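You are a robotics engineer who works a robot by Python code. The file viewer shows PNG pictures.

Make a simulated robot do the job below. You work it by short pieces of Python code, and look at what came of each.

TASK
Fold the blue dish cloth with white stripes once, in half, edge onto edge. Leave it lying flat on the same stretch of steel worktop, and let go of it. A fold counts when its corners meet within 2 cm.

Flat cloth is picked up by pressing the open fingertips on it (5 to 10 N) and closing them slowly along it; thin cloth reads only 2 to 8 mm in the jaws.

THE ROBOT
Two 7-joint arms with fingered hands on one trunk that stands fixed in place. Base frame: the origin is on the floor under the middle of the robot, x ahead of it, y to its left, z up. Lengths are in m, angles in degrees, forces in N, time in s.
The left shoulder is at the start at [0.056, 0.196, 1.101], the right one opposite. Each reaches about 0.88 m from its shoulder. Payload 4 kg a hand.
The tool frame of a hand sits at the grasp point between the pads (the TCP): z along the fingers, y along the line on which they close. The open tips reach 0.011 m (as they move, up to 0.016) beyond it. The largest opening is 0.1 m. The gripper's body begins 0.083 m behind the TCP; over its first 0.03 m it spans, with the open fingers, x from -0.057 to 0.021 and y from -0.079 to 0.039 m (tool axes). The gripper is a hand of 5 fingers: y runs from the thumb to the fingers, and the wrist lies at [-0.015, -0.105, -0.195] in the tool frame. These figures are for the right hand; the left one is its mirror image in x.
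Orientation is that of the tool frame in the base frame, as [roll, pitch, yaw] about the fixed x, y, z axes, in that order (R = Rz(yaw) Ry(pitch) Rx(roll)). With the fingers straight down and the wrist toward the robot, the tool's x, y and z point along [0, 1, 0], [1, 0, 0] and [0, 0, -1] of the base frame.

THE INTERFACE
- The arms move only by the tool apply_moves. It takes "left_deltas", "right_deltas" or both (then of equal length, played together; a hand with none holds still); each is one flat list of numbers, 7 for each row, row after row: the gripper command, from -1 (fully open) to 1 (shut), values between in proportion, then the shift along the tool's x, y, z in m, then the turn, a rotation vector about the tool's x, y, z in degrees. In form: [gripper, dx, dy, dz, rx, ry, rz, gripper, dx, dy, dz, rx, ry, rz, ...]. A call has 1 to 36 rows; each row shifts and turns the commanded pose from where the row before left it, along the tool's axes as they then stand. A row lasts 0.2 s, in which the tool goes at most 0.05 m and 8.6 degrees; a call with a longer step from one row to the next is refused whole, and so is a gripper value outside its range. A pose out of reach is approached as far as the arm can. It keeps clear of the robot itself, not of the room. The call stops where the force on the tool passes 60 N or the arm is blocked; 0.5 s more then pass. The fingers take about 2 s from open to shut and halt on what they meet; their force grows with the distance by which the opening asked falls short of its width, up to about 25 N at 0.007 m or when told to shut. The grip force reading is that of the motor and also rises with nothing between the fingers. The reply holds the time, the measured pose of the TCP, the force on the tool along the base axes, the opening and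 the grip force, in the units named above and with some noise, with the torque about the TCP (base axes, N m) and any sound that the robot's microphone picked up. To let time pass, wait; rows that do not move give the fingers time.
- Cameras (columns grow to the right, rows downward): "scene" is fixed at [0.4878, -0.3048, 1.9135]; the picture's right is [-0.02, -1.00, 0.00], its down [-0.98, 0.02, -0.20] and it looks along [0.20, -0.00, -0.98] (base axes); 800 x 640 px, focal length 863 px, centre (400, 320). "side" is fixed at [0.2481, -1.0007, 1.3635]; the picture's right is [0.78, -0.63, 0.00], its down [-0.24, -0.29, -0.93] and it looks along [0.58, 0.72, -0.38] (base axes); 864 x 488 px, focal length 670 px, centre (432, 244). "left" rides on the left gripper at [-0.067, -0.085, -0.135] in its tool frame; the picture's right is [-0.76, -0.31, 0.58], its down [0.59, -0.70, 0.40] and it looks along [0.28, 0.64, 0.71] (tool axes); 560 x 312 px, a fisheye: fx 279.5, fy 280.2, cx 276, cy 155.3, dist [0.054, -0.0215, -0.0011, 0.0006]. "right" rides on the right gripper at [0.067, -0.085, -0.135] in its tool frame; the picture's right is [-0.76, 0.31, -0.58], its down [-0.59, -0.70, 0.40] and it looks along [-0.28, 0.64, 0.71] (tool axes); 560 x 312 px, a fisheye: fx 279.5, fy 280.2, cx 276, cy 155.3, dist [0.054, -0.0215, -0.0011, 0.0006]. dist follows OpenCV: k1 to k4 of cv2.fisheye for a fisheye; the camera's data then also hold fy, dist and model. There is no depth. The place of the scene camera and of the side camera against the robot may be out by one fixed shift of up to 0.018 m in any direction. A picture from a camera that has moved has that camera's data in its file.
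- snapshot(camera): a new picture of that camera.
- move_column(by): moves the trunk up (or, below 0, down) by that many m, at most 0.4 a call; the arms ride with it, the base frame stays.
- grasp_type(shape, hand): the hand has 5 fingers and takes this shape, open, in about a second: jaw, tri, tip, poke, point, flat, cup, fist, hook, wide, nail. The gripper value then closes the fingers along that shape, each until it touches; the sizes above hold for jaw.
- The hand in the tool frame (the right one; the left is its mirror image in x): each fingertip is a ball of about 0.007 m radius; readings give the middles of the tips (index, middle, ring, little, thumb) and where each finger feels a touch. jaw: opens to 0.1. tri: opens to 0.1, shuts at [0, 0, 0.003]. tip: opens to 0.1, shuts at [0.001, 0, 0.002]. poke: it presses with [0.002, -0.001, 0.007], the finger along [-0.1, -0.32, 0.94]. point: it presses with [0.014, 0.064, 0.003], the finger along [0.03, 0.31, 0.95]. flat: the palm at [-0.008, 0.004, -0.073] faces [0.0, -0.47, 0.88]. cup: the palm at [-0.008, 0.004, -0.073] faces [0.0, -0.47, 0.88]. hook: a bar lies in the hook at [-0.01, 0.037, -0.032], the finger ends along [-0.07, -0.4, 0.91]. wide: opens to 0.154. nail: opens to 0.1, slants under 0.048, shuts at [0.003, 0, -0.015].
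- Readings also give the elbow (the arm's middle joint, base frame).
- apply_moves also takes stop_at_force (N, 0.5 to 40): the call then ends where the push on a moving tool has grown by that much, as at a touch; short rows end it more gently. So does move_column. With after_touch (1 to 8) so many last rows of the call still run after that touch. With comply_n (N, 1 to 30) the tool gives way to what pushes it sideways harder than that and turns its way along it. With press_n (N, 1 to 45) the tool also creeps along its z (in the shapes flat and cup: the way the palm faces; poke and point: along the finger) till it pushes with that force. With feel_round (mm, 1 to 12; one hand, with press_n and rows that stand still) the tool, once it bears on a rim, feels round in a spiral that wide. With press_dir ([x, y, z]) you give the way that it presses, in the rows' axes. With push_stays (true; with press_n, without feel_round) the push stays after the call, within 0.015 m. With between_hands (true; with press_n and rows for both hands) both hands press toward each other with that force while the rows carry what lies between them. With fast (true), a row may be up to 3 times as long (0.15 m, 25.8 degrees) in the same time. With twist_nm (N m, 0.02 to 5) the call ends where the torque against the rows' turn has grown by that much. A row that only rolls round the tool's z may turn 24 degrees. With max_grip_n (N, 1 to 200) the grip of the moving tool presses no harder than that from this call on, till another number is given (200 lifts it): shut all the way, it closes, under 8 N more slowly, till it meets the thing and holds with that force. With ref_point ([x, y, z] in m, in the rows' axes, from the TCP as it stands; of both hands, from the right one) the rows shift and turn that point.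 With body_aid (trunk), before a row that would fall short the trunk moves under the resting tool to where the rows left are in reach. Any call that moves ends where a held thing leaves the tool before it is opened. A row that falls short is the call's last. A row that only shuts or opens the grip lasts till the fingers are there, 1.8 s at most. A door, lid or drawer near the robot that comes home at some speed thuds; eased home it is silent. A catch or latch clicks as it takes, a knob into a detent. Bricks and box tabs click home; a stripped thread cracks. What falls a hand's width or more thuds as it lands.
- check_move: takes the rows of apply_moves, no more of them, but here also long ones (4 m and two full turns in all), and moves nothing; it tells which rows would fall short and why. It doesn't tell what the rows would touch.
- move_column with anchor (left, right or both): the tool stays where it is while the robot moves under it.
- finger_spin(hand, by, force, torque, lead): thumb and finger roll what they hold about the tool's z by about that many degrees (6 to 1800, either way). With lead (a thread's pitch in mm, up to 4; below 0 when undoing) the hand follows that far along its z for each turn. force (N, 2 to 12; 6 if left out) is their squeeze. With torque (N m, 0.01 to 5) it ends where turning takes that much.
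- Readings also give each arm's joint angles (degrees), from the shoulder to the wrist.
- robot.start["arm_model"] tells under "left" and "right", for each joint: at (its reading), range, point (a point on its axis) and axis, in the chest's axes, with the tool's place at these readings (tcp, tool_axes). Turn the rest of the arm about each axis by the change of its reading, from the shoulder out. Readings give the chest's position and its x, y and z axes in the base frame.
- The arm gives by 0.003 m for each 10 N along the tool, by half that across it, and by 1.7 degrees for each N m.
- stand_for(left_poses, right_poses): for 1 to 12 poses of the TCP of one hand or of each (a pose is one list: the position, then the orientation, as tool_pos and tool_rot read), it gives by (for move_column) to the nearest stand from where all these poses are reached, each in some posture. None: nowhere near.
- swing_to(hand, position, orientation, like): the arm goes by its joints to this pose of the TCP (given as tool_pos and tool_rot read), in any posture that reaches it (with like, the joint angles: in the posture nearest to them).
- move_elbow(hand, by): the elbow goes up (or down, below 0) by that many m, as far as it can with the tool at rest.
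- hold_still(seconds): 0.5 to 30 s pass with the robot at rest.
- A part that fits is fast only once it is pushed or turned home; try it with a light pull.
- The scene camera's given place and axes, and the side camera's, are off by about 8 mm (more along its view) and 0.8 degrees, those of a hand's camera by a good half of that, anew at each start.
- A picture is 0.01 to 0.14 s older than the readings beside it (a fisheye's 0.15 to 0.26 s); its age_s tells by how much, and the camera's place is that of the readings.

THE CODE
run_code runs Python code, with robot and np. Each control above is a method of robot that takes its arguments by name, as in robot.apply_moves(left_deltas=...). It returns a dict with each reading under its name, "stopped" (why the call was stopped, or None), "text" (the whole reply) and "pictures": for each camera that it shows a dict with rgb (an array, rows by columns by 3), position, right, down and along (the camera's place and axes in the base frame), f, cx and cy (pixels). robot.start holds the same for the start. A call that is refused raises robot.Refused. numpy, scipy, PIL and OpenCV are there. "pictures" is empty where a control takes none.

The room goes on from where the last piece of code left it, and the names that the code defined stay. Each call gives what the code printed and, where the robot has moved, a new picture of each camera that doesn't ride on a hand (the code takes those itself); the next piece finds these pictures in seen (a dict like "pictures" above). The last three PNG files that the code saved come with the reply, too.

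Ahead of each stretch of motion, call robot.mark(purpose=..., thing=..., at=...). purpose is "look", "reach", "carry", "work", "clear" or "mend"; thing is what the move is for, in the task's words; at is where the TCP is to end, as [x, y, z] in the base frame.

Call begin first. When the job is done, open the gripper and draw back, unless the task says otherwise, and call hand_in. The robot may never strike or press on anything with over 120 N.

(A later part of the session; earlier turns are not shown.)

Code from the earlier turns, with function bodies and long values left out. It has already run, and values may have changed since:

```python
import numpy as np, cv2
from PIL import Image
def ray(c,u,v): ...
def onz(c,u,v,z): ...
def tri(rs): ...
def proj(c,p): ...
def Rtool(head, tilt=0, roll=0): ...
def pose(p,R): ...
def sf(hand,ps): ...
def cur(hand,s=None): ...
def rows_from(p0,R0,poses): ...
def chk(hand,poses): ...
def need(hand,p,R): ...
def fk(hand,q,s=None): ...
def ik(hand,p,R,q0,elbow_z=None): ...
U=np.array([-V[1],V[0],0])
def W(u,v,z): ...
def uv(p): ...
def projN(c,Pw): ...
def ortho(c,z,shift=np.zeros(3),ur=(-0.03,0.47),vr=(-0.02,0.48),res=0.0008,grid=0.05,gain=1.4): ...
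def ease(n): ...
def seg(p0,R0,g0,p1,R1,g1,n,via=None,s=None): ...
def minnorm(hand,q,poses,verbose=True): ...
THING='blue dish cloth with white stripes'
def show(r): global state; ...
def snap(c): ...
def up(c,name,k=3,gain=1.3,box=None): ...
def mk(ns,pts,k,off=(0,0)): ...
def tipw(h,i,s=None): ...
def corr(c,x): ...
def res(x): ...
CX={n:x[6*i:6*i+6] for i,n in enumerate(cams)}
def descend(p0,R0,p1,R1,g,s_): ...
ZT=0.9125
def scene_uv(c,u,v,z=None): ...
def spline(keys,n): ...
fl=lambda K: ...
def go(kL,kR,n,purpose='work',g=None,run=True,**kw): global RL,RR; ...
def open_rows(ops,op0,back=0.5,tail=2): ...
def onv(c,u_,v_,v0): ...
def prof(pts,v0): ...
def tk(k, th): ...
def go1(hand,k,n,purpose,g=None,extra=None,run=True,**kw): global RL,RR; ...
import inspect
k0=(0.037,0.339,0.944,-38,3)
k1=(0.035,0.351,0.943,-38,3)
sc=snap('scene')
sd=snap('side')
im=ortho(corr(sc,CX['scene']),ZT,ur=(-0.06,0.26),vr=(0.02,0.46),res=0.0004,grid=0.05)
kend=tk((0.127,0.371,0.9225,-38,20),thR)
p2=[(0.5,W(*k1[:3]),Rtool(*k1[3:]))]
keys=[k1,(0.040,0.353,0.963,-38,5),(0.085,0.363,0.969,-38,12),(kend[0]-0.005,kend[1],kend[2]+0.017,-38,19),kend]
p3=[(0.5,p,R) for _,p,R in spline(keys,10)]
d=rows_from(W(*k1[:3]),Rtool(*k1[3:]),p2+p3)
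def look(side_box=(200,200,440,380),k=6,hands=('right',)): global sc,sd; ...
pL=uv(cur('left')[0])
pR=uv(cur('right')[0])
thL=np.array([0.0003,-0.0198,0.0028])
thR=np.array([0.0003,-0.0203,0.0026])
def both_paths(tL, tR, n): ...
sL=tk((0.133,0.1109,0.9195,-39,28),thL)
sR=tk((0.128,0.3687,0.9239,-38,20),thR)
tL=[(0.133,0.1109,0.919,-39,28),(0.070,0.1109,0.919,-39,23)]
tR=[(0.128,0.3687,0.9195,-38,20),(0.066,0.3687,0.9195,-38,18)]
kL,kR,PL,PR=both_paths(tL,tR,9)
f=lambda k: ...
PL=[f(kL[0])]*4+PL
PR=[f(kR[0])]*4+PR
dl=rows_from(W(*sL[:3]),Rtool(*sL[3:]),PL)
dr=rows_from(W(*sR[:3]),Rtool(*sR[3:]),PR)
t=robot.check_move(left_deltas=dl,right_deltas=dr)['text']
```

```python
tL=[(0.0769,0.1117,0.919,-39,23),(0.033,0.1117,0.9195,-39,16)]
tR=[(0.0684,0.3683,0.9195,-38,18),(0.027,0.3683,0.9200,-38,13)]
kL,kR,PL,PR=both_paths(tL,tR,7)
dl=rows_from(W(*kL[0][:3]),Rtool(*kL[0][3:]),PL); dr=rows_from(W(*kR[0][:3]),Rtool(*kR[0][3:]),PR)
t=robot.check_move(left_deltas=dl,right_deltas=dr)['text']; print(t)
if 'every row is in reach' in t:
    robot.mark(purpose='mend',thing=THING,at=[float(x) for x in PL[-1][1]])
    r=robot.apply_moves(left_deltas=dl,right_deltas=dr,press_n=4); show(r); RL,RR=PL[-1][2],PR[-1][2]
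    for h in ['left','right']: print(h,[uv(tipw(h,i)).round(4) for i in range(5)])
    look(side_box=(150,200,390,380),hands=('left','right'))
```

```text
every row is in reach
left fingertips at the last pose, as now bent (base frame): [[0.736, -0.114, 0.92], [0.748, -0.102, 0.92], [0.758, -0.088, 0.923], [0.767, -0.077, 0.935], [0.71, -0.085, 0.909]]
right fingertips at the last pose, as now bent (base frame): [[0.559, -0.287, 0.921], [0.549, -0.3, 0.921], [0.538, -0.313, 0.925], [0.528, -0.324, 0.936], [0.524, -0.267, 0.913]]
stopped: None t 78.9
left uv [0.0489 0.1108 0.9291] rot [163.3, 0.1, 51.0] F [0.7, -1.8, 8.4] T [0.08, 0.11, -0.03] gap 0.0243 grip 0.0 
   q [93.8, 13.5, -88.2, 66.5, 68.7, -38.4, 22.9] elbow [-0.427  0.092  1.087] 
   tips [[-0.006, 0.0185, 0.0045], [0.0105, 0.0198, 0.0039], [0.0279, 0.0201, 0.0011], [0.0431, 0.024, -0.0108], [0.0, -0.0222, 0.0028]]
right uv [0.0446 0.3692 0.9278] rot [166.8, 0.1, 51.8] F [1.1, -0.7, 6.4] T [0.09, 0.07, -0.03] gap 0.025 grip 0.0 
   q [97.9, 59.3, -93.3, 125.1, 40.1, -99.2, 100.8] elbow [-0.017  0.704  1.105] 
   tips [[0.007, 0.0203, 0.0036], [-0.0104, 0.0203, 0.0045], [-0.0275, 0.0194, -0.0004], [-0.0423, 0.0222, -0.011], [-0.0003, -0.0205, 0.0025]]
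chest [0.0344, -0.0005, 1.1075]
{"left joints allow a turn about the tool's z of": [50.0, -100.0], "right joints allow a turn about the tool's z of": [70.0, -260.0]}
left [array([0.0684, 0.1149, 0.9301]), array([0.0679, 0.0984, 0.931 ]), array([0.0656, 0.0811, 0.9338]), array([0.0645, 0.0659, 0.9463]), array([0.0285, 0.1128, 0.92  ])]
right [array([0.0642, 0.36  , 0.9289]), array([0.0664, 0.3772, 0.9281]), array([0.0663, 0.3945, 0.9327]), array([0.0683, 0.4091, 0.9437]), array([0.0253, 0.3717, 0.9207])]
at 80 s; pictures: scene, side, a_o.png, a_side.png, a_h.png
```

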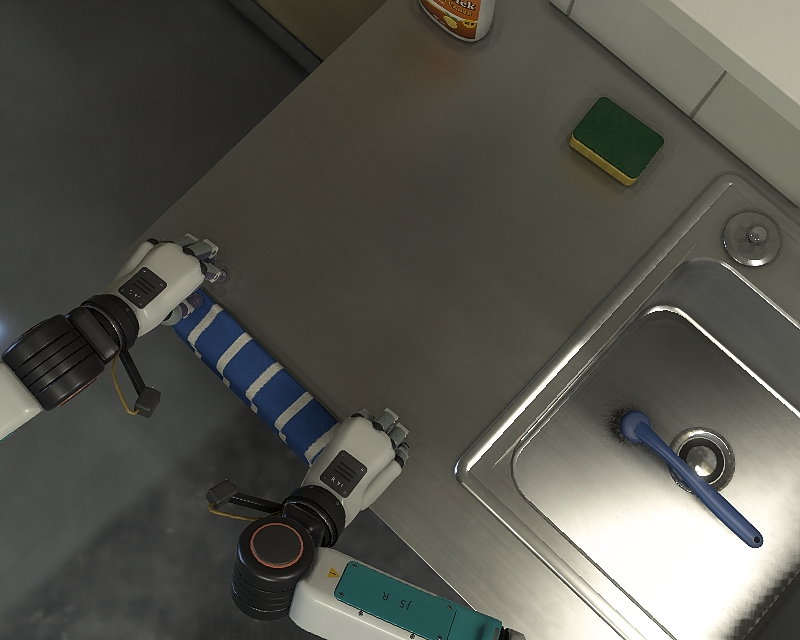

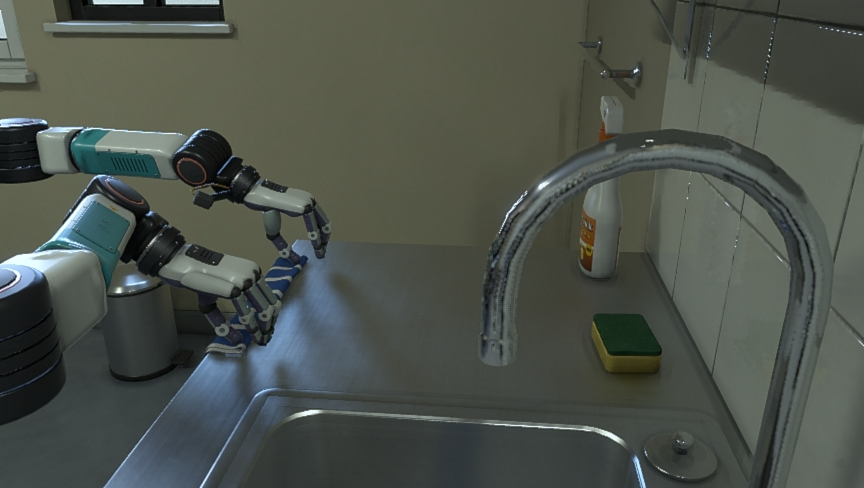

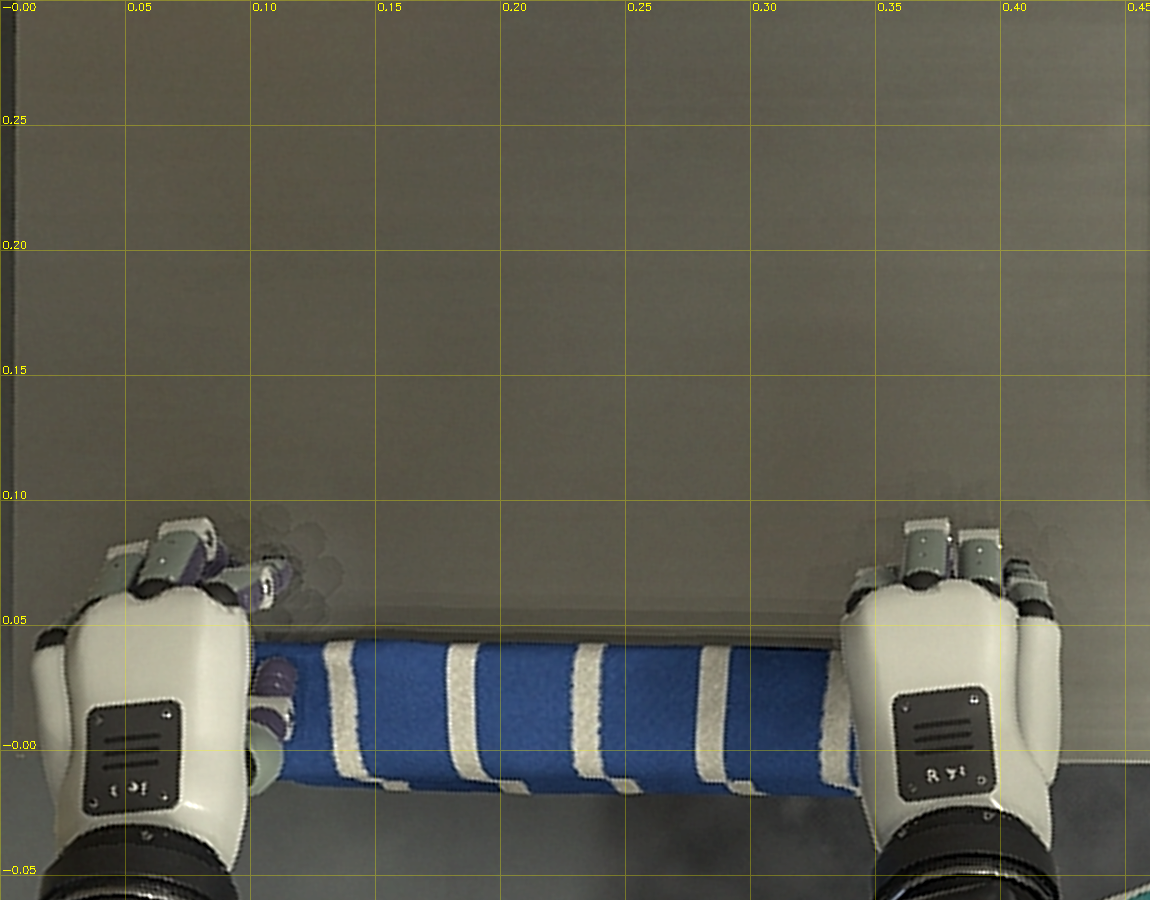

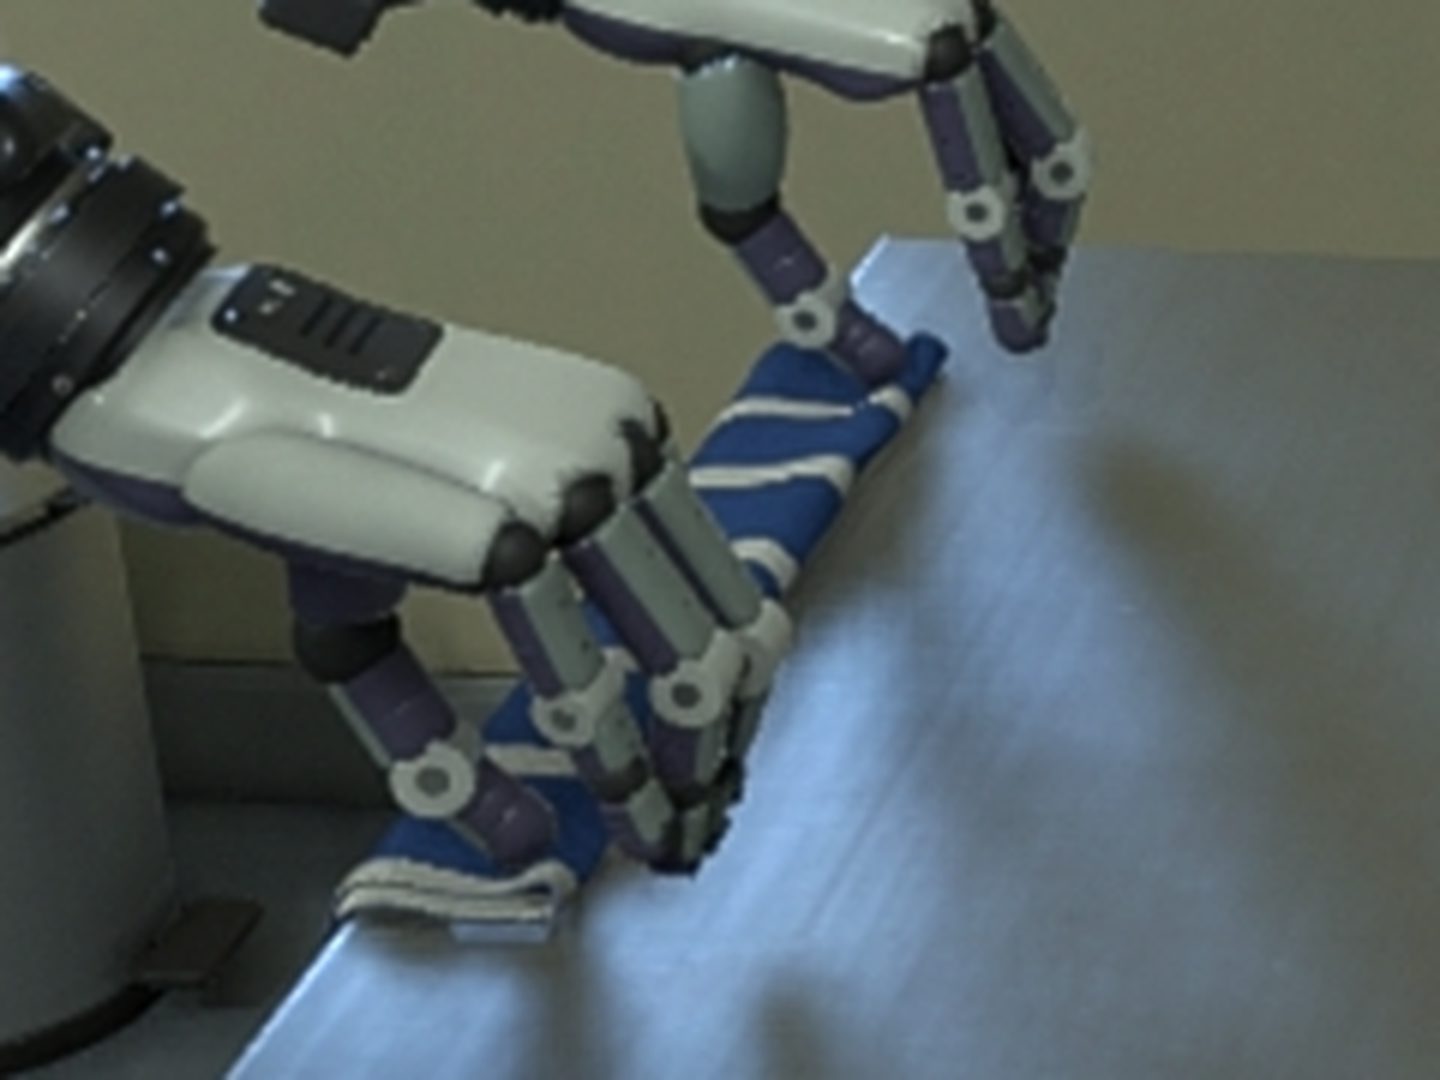

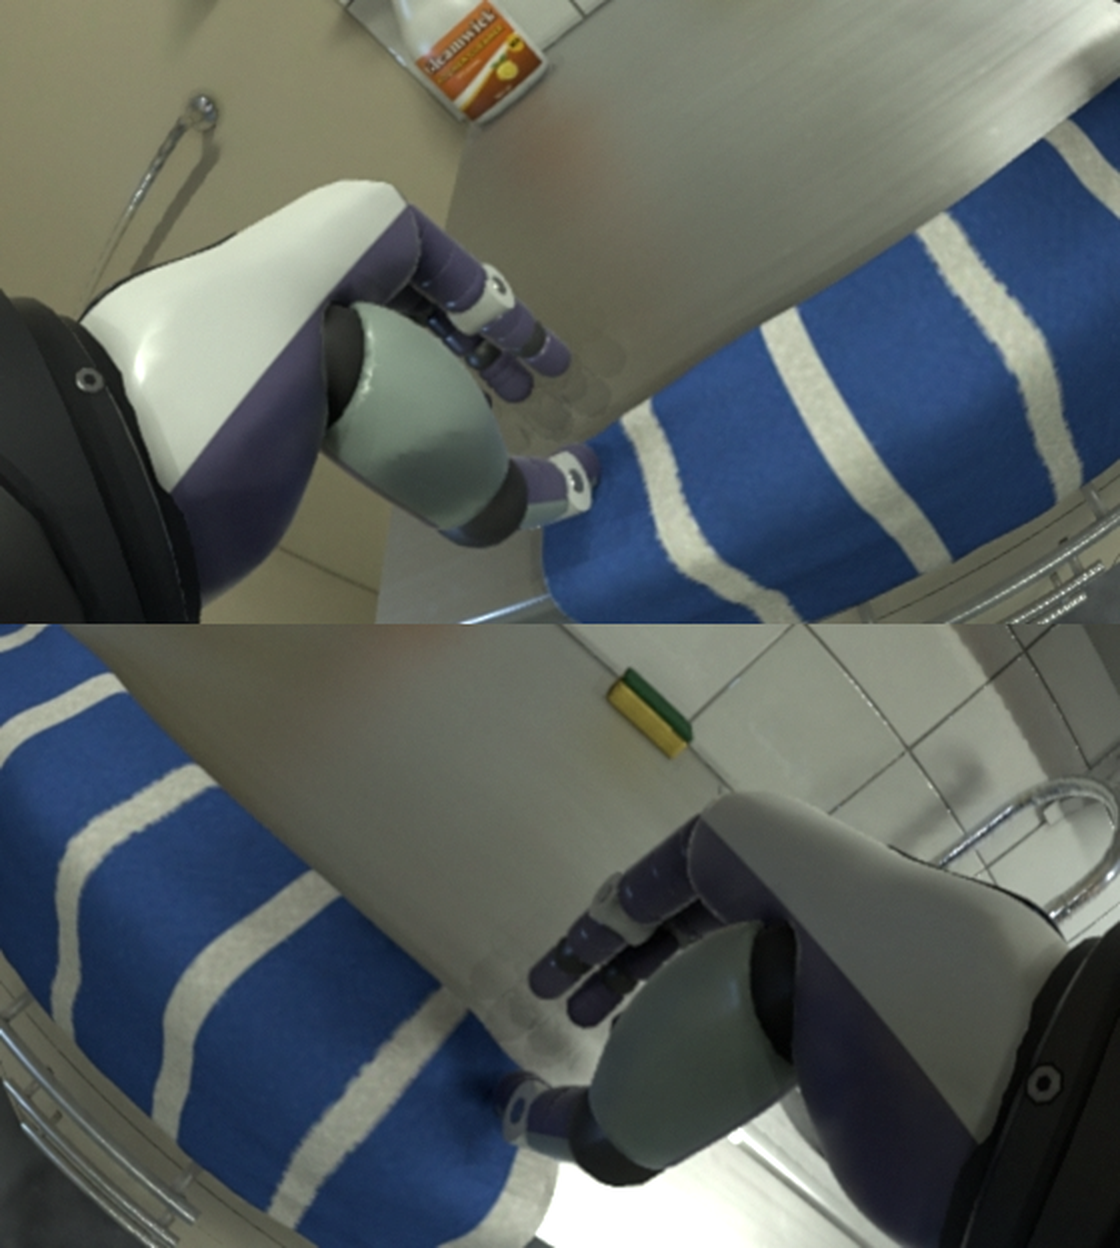

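```python
l=snap('left'); r_=snap('right')
print(CX.keys())
up(l,'a_l.png',6,1.5,(330,170,560,312)); up(r_,'a_r.png',6,1.5,(0,100,240,312))
```

```text
dict_keys(['scene', 'side', 'right', 'left'])
at 80 s; pictures: a_l.png, a_r.png
```

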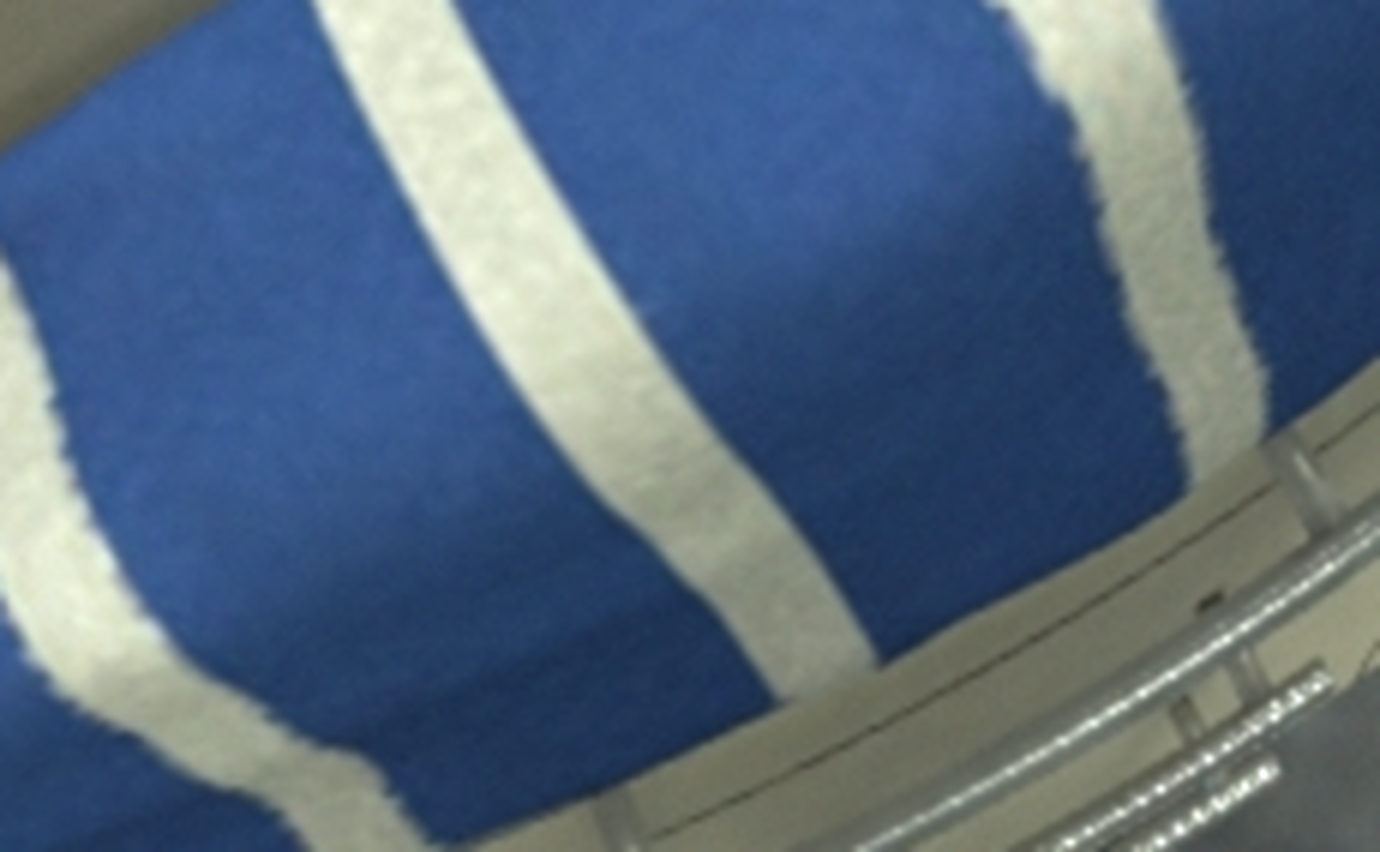

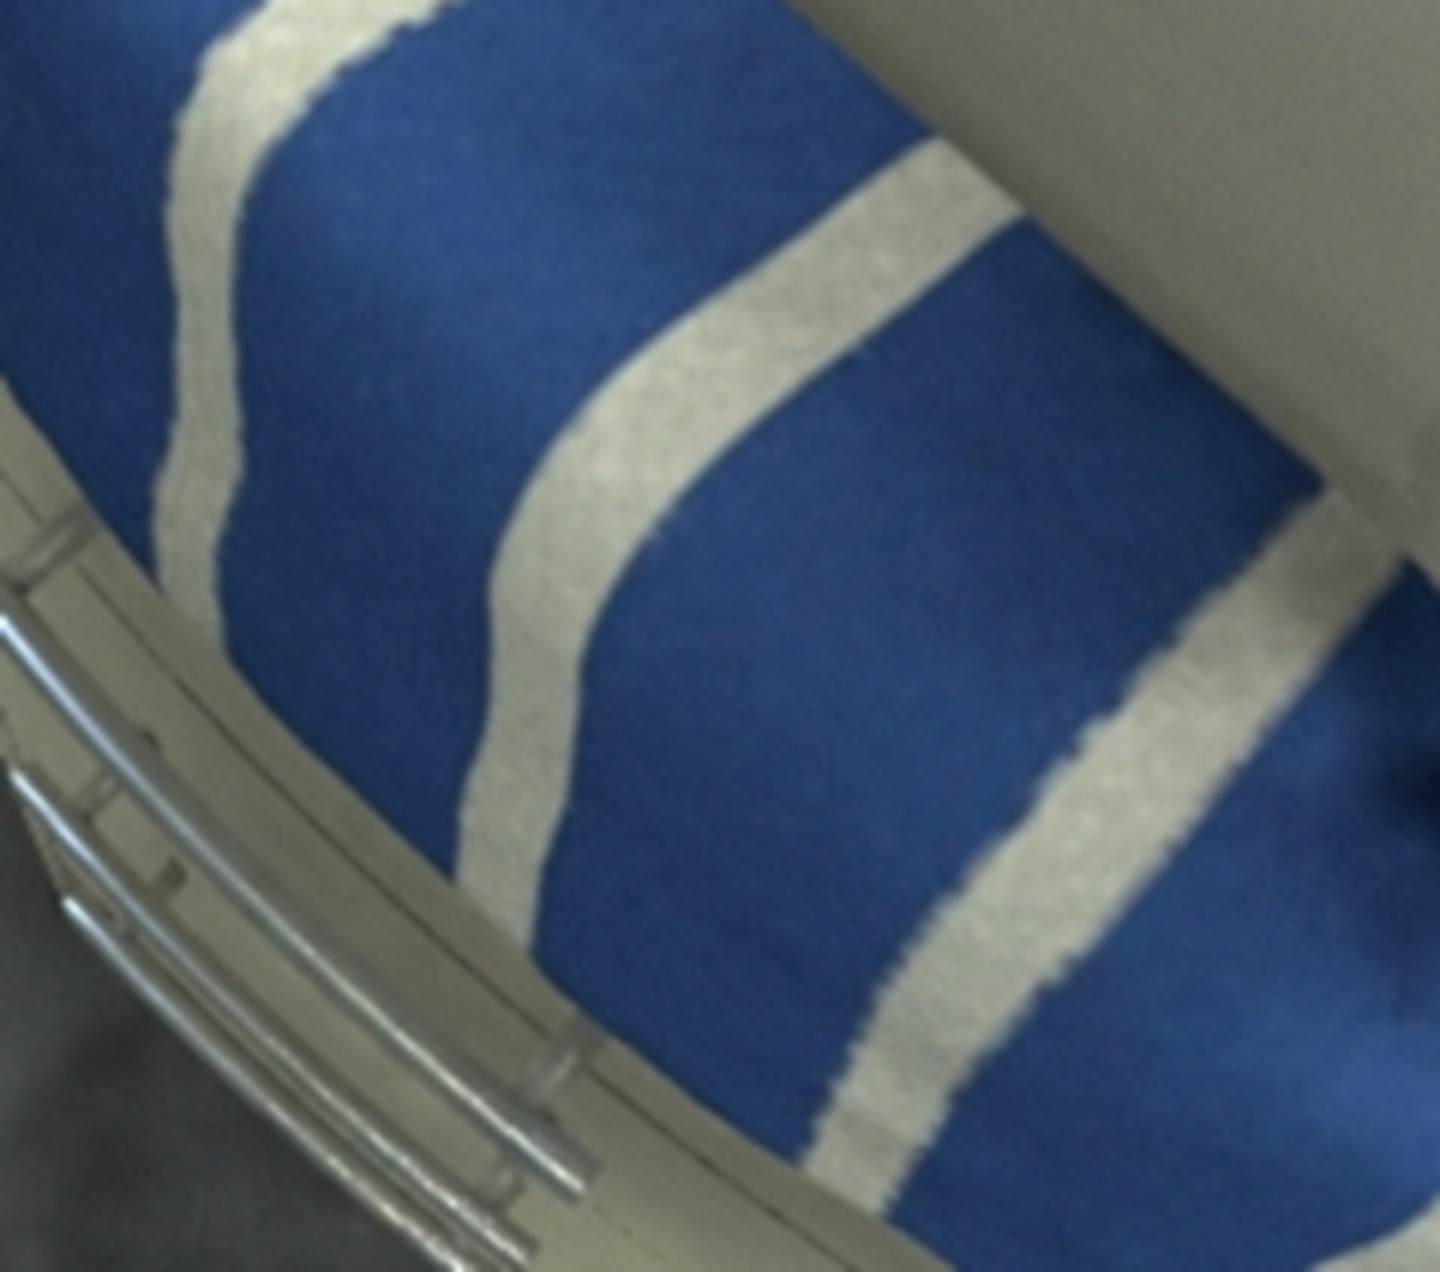

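```python
cl=corr(l,CX['left']); cr=corr(r_,CX['right'])
Lp=lambda x,y:(330+x/6,170+y/6); Rp=lambda x,y:(x/6,100+y/6)
for a,b in [((1190,495),(160,585)),((1268,435),(225,655))]:
    p,e=tri([ray(cl,*Lp(*a)),ray(cr,*Rp(*b))]); print(uv(p).round(4),np.round(e,4))
def onv(c,px,v0):
    o,d=ray(c,*px); a=uv(o); b=uv(o+d)-a; s=(v0-a[1])/b[1]; return (a+s*b).round(4)
print('S2',onv(cl,Lp(830,685),0.187),'S4',onv(cr,Rp(495,915),0.287))
```

```text
[-0.0199  0.238   0.8351] [0.0007 0.0007]
[-0.0193  0.2495  0.8339] [0.0005 0.0005]
S2 [-0.4247  0.187   2.288 ] S4 [-0.003   0.287   0.7787]
at 80 s; pictures: none, as the robot has not moved
```

```python
from scipy import ndimage as ndi
def rect(c,o1,o2,angs,xs):
    # rectified image: rows = angle of plane about baseline, cols = tan along baseline
    b=(o2-o1)/np.linalg.norm(o2-o1); e2=np.array([0,0,-1.]); e2-=b*(e2@b); e2/=np.linalg.norm(e2); e1=np.cross(b,e2)
    if e1@U<0: e1=-e1
    A,X=np.meshgrid(np.radians(angs),xs,indexing='ij')
    D=np.cos(A)[...,None]*e2+np.sin(A)[...,None]*e1+X[...,None]*b
    P=np.array(c['position'])+D*0.2
    mx,my=projN(c,P)
    return cv2.remap(np.ascontiguousarray(c['rgb']),(mx-0.5).astype(np.float32),(my-0.5).astype(np.float32),cv2.INTER_CUBIC),(b,e1,e2)
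o1=np.array(cl['position']); o2=np.array(cr['position']); print(uv(o1),uv(o2))
angs=np.arange(62,15,-0.1); xs=np.arange(-1.2,1.2,0.002)
IL,(b,e1,e2)=rect(cl,o1,o2,angs,xs); IR,_=rect(cr,o1,o2,angs,xs)
Image.fromarray(np.clip(np.vstack([IL,IR])*1.5,0,255).astype(np.uint8)).save('a_rect.png')
```

```text
[-0.07356333  0.1921874   1.03418287] [-0.07703374  0.31871334  1.03792397]
at 80 s; pictures: a_rect.png
```

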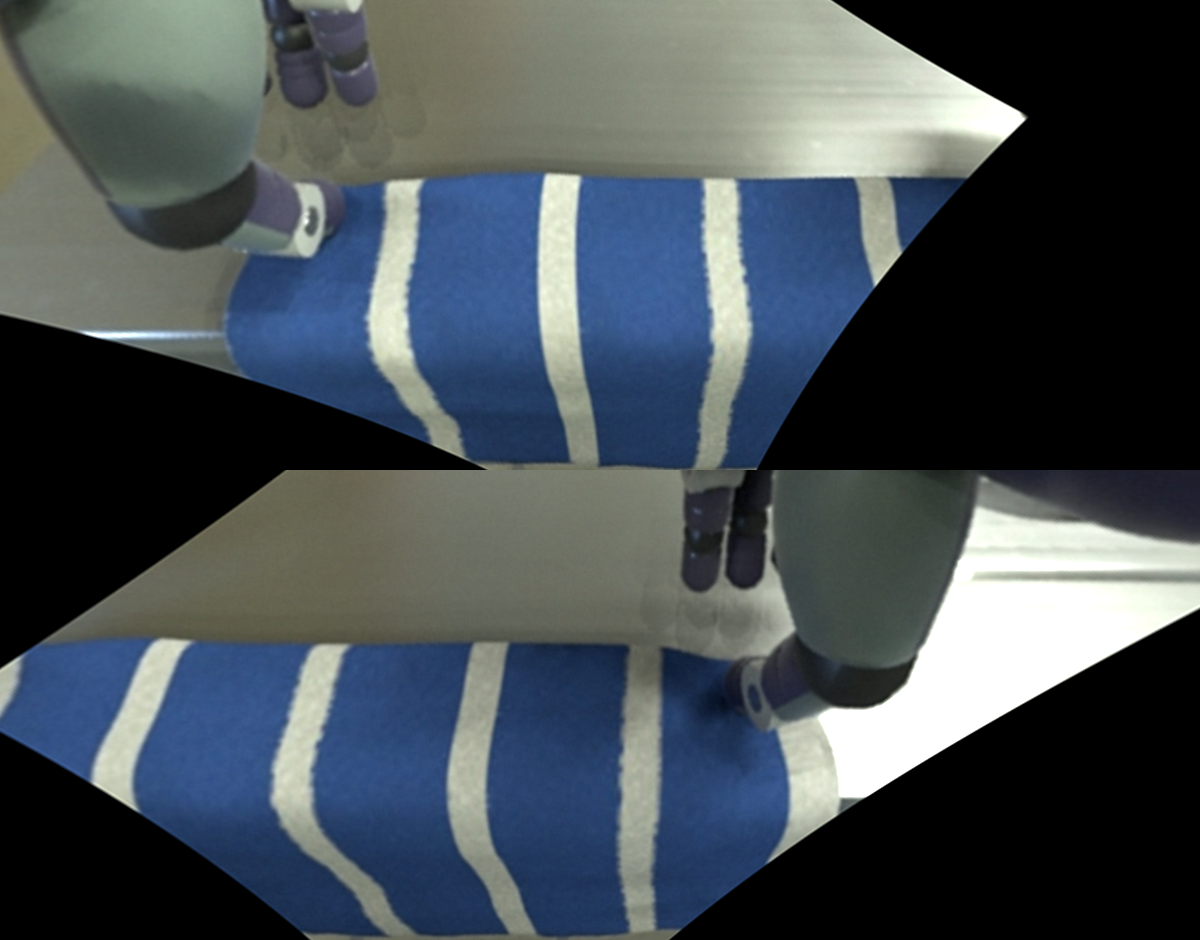

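```python
def track(I,x0,y0,y1):
    w=I[...,0].astype(float)/(I[...,2].astype(float)+1)
    out={}; x=x0
    for y in range(y0,y1):
        lo,hi=int(x-35),int(x+35)
        m=np.clip((w[y,lo:hi]-0.55)/0.3,0,1)
        if m.sum()<5 or m.sum()>55: continue
        x=(m*np.arange(lo,hi)).sum()/m.sum(); out[y]=x
    return out
a=track(IL,722,182,467); bb=track(IR,328,182,466)
B=np.linalg.norm(o2-o1); P=[]
for y in sorted(set(a)&set(bb)):
    xl=-1.2+0.002*a[y]; xr=-1.2+0.002*bb[y]; rr=B/(xl-xr); A=np.radians(angs[y])
    P.append(uv(o1+rr*(np.cos(A)*e2+np.sin(A)*e1+xl*b)))
P=np.array(P); Ps=ndi.gaussian_filter1d(P,2,axis=0,mode='nearest')
print(Ps[::12].round(4),Ps[-1]); print('len',np.linalg.norm(np.diff(Ps,axis=0),axis=1).sum())
```

```text
[[ 0.0364  0.2371  0.9191]
 [ 0.0325  0.2369  0.9187]
 [ 0.0291  0.2365  0.9175]
 [ 0.0258  0.2361  0.9163]
 [ 0.0226  0.2358  0.9151]
 [ 0.0193  0.2355  0.9141]
 [ 0.0156  0.2355  0.9137]
 [ 0.012   0.2354  0.9134]
 [ 0.0083  0.2351  0.9132]
 [ 0.0048  0.2353  0.9129]
 [ 0.0018  0.2351  0.912 ]
 [-0.0013  0.2355  0.9112]
 [-0.004   0.2356  0.9099]
 [-0.0063  0.2356  0.9076]
 [-0.0083  0.2361  0.905 ]
 [-0.0096  0.2361  0.9006]
 [-0.0105  0.2368  0.8951]
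 [-0.011   0.2373  0.8881]
 [-0.011   0.2385  0.8791]
 [-0.0116  0.2395  0.8708]
 [-0.0129  0.2408  0.8635]
 [-0.0153  0.2414  0.8583]
 [-0.0177  0.242   0.8529]
 [-0.0189  0.2433  0.8426]] [-0.01895828  0.24428309  0.83466286]
len 0.12150415600546369
at 80 s; pictures: none, as the robot has not moved
```

```python
tL=[(0.0300,0.1128,0.9195,-39,16),(0.125,0.1128,0.9195,-39,28)]
tR=[(0.0253,0.3715,0.9200,-38,13),(0.122,0.3715,0.9200,-38,20)]
kL,kR,PL,PR=both_paths(tL,tR,12)
dl=rows_from(W(*kL[0][:3]),Rtool(*kL[0][3:]),PL); dr=rows_from(W(*kR[0][:3]),Rtool(*kR[0][3:]),PR)
t=robot.check_move(left_deltas=dl,right_deltas=dr)['text']; print(t)
if 'every row is in reach' in t:
    robot.mark(purpose='mend',thing=THING,at=[float(x) for x in PL[-1][1]])
    r=robot.apply_moves(left_deltas=dl,right_deltas=dr,press_n=4); show(r); RL,RR=PL[-1][2],PR[-1][2]
    for h in ['left','right']: print(h,[uv(tipw(h,i)).round(4) for i in range(5)])
    look(side_box=(170,200,410,380),hands=('left','right'))
```

```text
every row is in reach
left fingertips at the last pose, as now bent (base frame): [[0.8, -0.178, 0.933], [0.812, -0.165, 0.933], [0.821, -0.151, 0.936], [0.829, -0.138, 0.948], [0.776, -0.15, 0.914]]
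right fingertips at the last pose, as now bent (base frame): [[0.626, -0.353, 0.929], [0.616, -0.367, 0.93], [0.604, -0.379, 0.933], [0.593, -0.39, 0.944], [0.592, -0.334, 0.916]]
stopped: None t 82.9
left uv [0.139  0.1083 0.931 ] rot [151.8, 0.1, 50.9] F [-1.0, 1.6, 3.4] T [0.02, 0.07, -0.04] gap 0.0244 grip 0.1 
   q [89.3, -2.6, -82.4, 38.5, 75.7, -23.9, 3.8] elbow [-0.361  0.162  1.064] 
   tips [[-0.006, 0.0185, 0.0045], [0.0105, 0.0198, 0.0039], [0.0279, 0.0201, 0.0011], [0.0431, 0.024, -0.0108], [-0.0002, -0.0205, 0.0015]]
right uv [0.1392 0.3673 0.9298] rot [160.0, -0.2, 51.9] F [0.6, 0.6, 2.7] T [0.03, 0.01, -0.02] gap 0.0257 grip 0.1 
   q [96.0, 61.8, -93.6, 113.2, 30.8, -87.5, 93.3] elbow [-0.02   0.72   1.099] 
   tips [[0.007, 0.0203, 0.0036], [-0.0104, 0.0203, 0.0045], [-0.0275, 0.0194, -0.0004], [-0.0423, 0.0222, -0.011], [-0.0003, -0.0205, 0.0025]]
chest [0.0359, -0.0001, 1.1062]
{'left_touch': [None, None, None, None, [-0.0041, -0.0216, 0.0116]], "left joints allow a turn about the tool's z of": [0.0, 0.0], "right joints allow a turn about the tool's z of": [90.0, -240.0]}
left [array([0.1579, 0.1125, 0.9358]), array([0.1572, 0.096 , 0.9369]), array([0.1545, 0.0788, 0.9395]), array([0.1508, 0.0638, 0.9518]), array([0.1217, 0.1102, 0.92  ])]
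right [array([0.1586, 0.3581, 0.9334]), array([0.1609, 0.3753, 0.9325]), array([0.1603, 0.3926, 0.9367]), array([0.161 , 0.4075, 0.9476]), array([0.1209, 0.3697, 0.9204])]
at 83 s; pictures: scene, side, a_o.png, a_side.png, a_h.png
```

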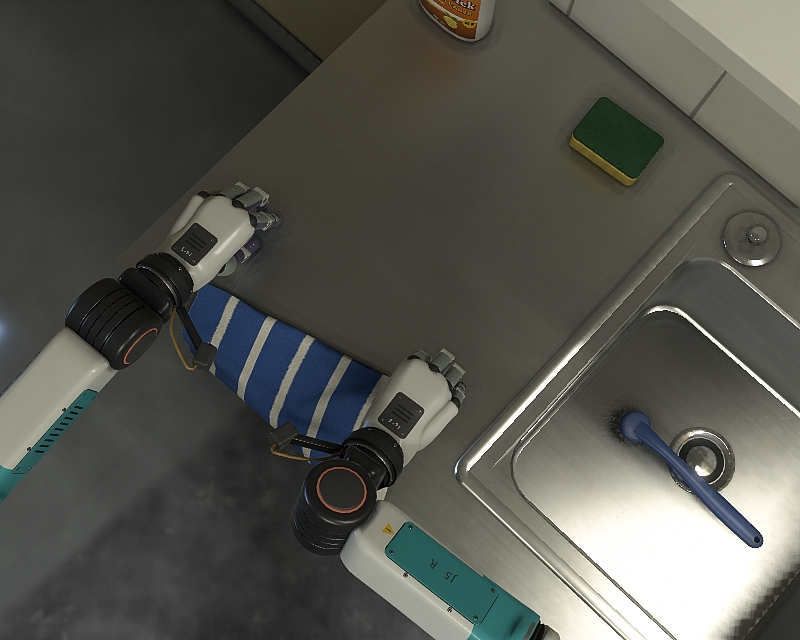

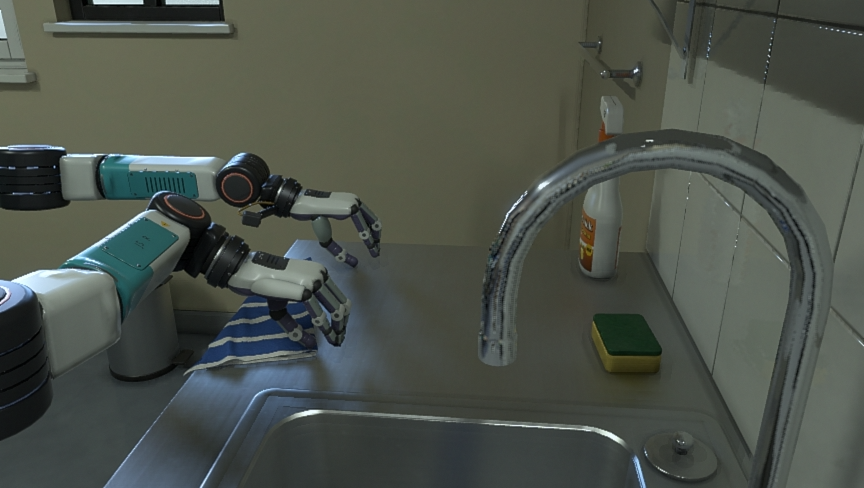

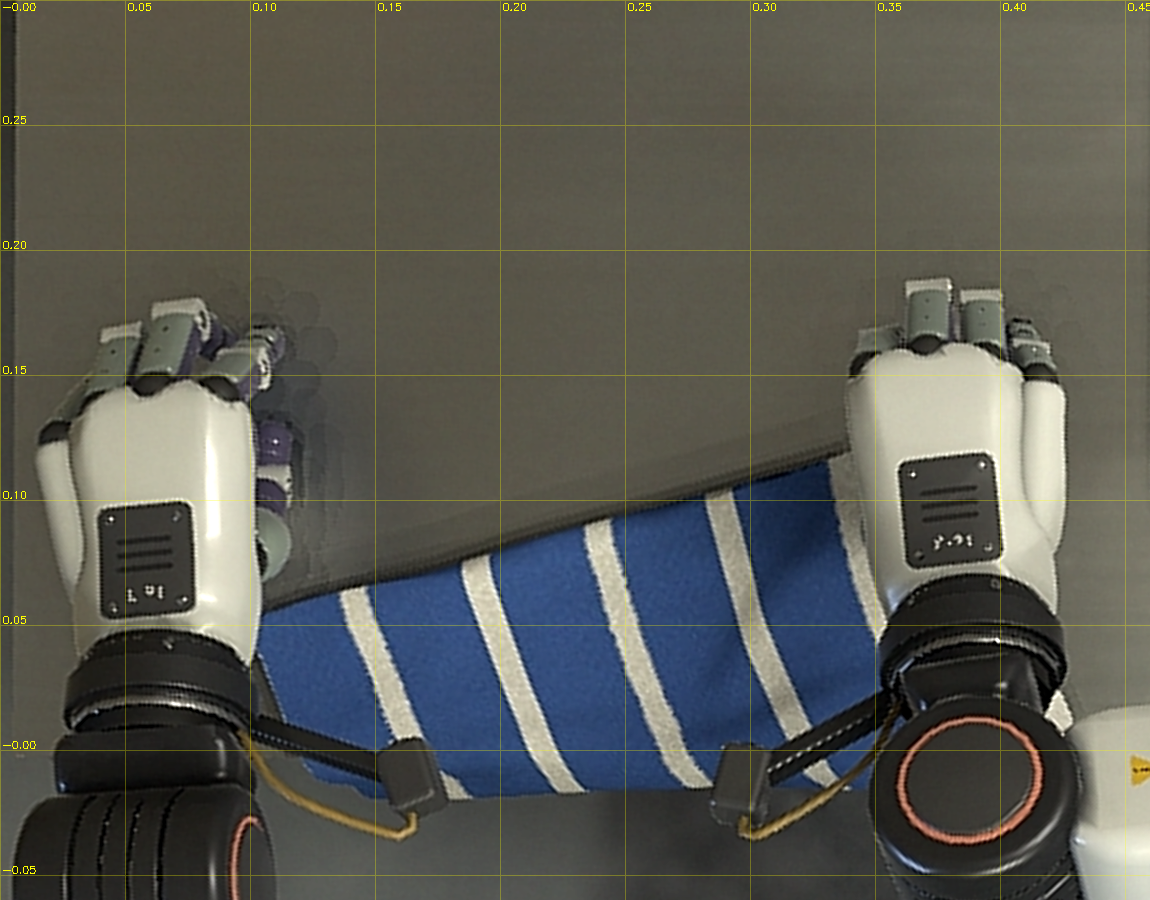

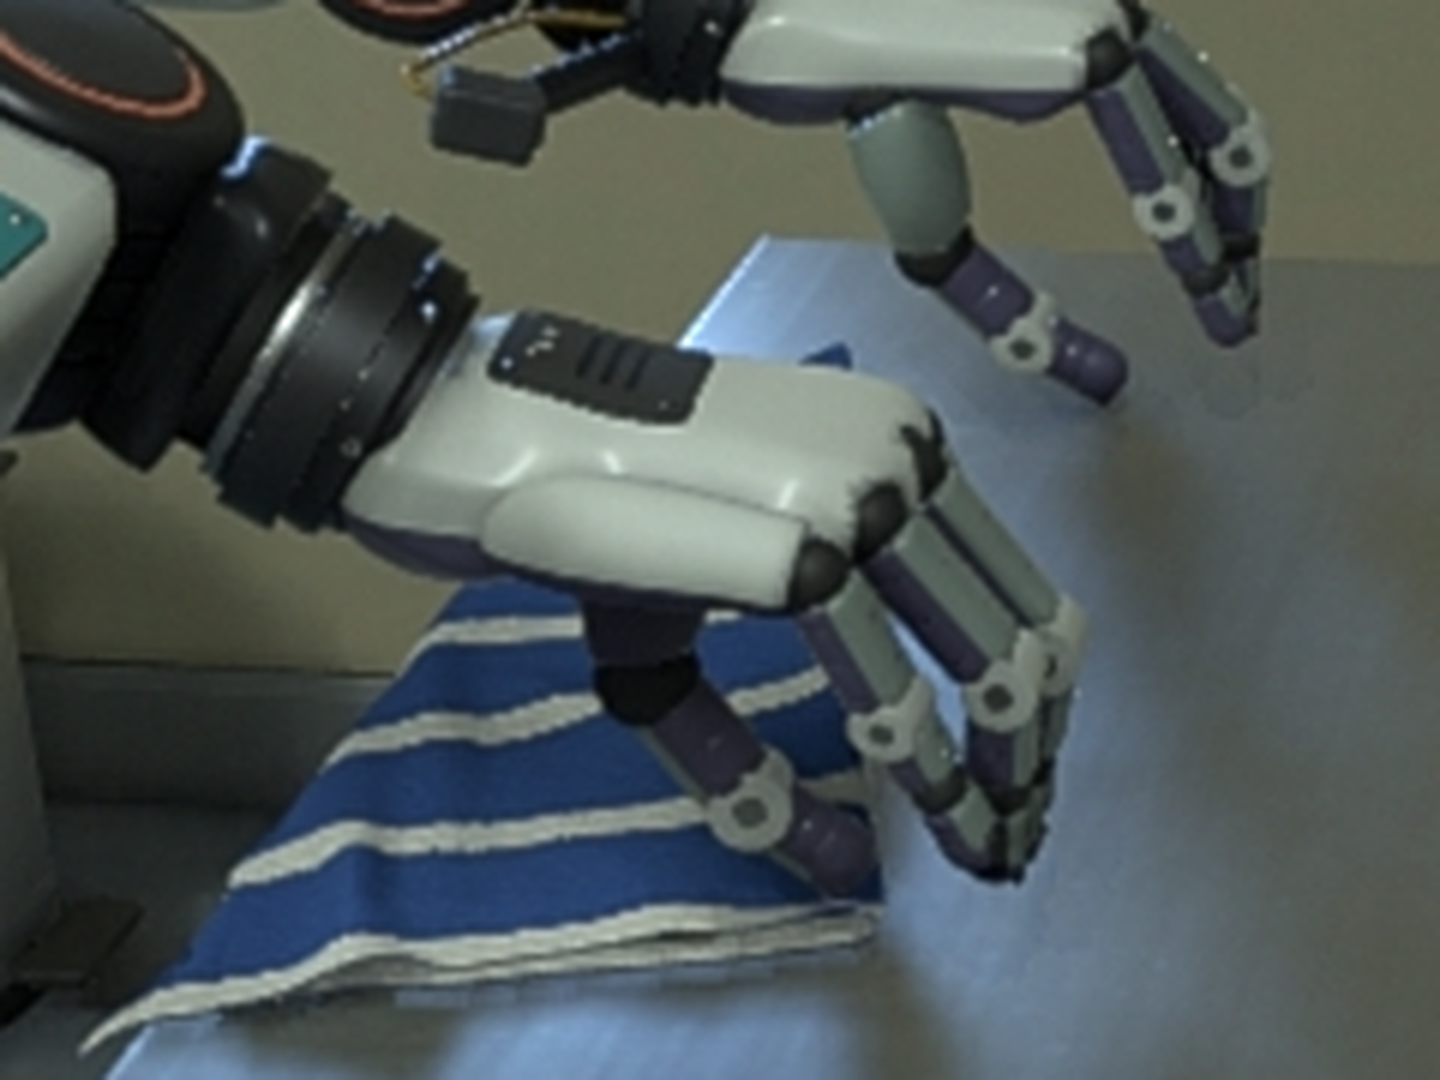

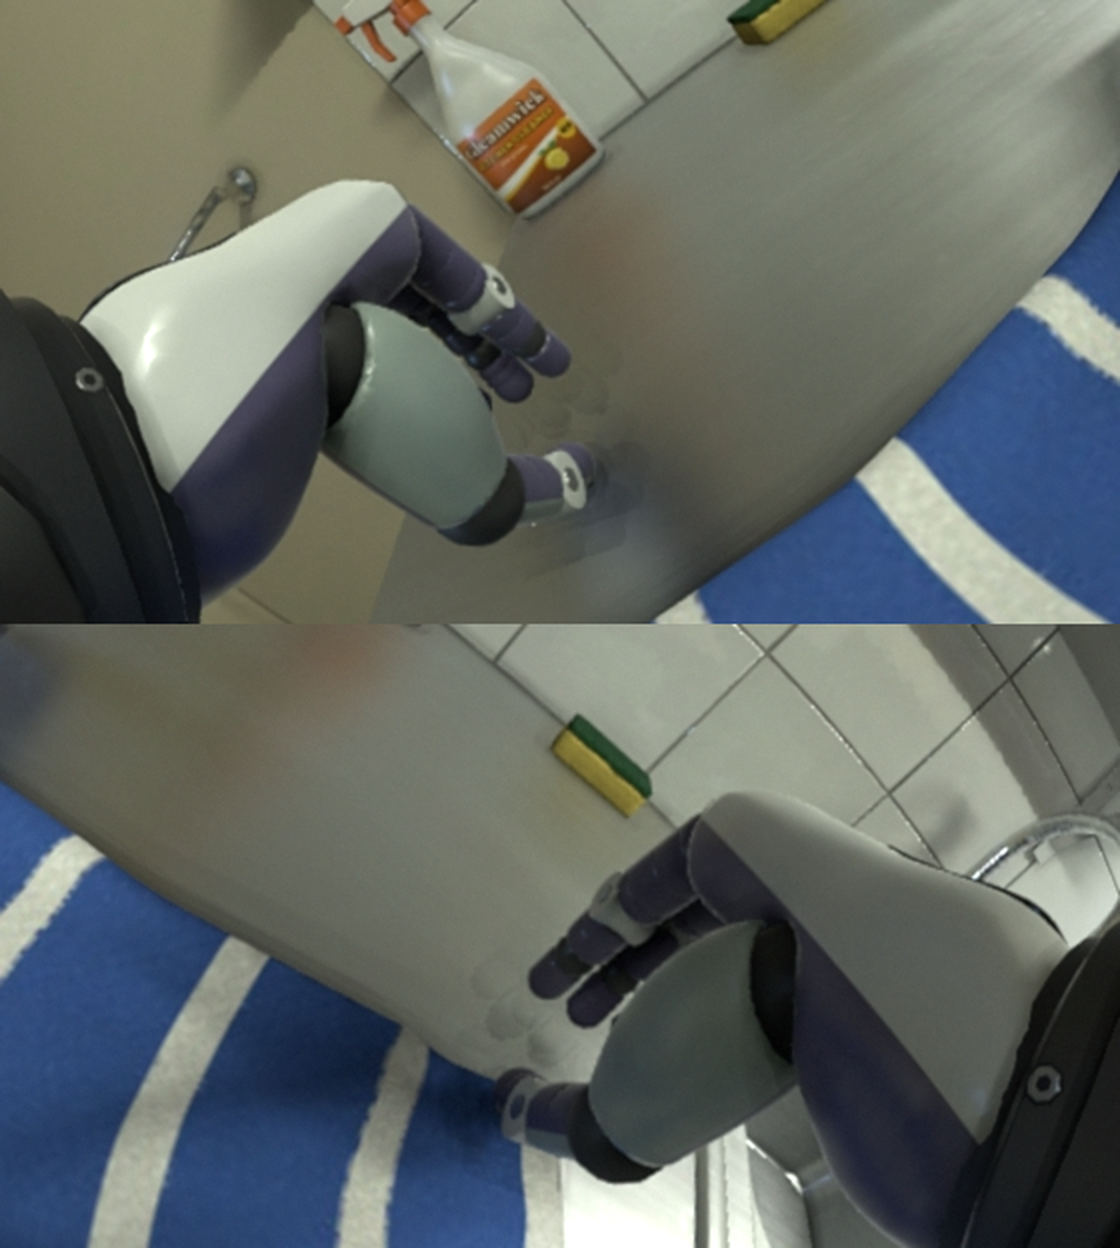

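```python
sd=snap('side'); sc=snap('scene')
up(sd,'a_side.png',9,1.5,(175,290,335,390))
im=ortho(corr(sc,CX['scene']),ZT,ur=(-0.06,0.16),vr=(0.06,0.46),res=0.0003,grid=0.05)
Image.fromarray(im).save('a_o.png')
cs=corr(sd,CX['side'])
Sp=lambda x,y:(170+x/6,200+y/6)
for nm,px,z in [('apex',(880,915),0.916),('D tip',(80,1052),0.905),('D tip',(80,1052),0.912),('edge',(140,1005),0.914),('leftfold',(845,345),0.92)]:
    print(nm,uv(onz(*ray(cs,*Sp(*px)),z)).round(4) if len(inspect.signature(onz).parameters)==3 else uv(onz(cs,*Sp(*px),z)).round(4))
```

```text
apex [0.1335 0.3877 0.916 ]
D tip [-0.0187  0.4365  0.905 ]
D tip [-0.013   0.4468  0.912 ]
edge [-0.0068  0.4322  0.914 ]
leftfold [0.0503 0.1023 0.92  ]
at 83 s; pictures: a_side.png, a_o.png
```

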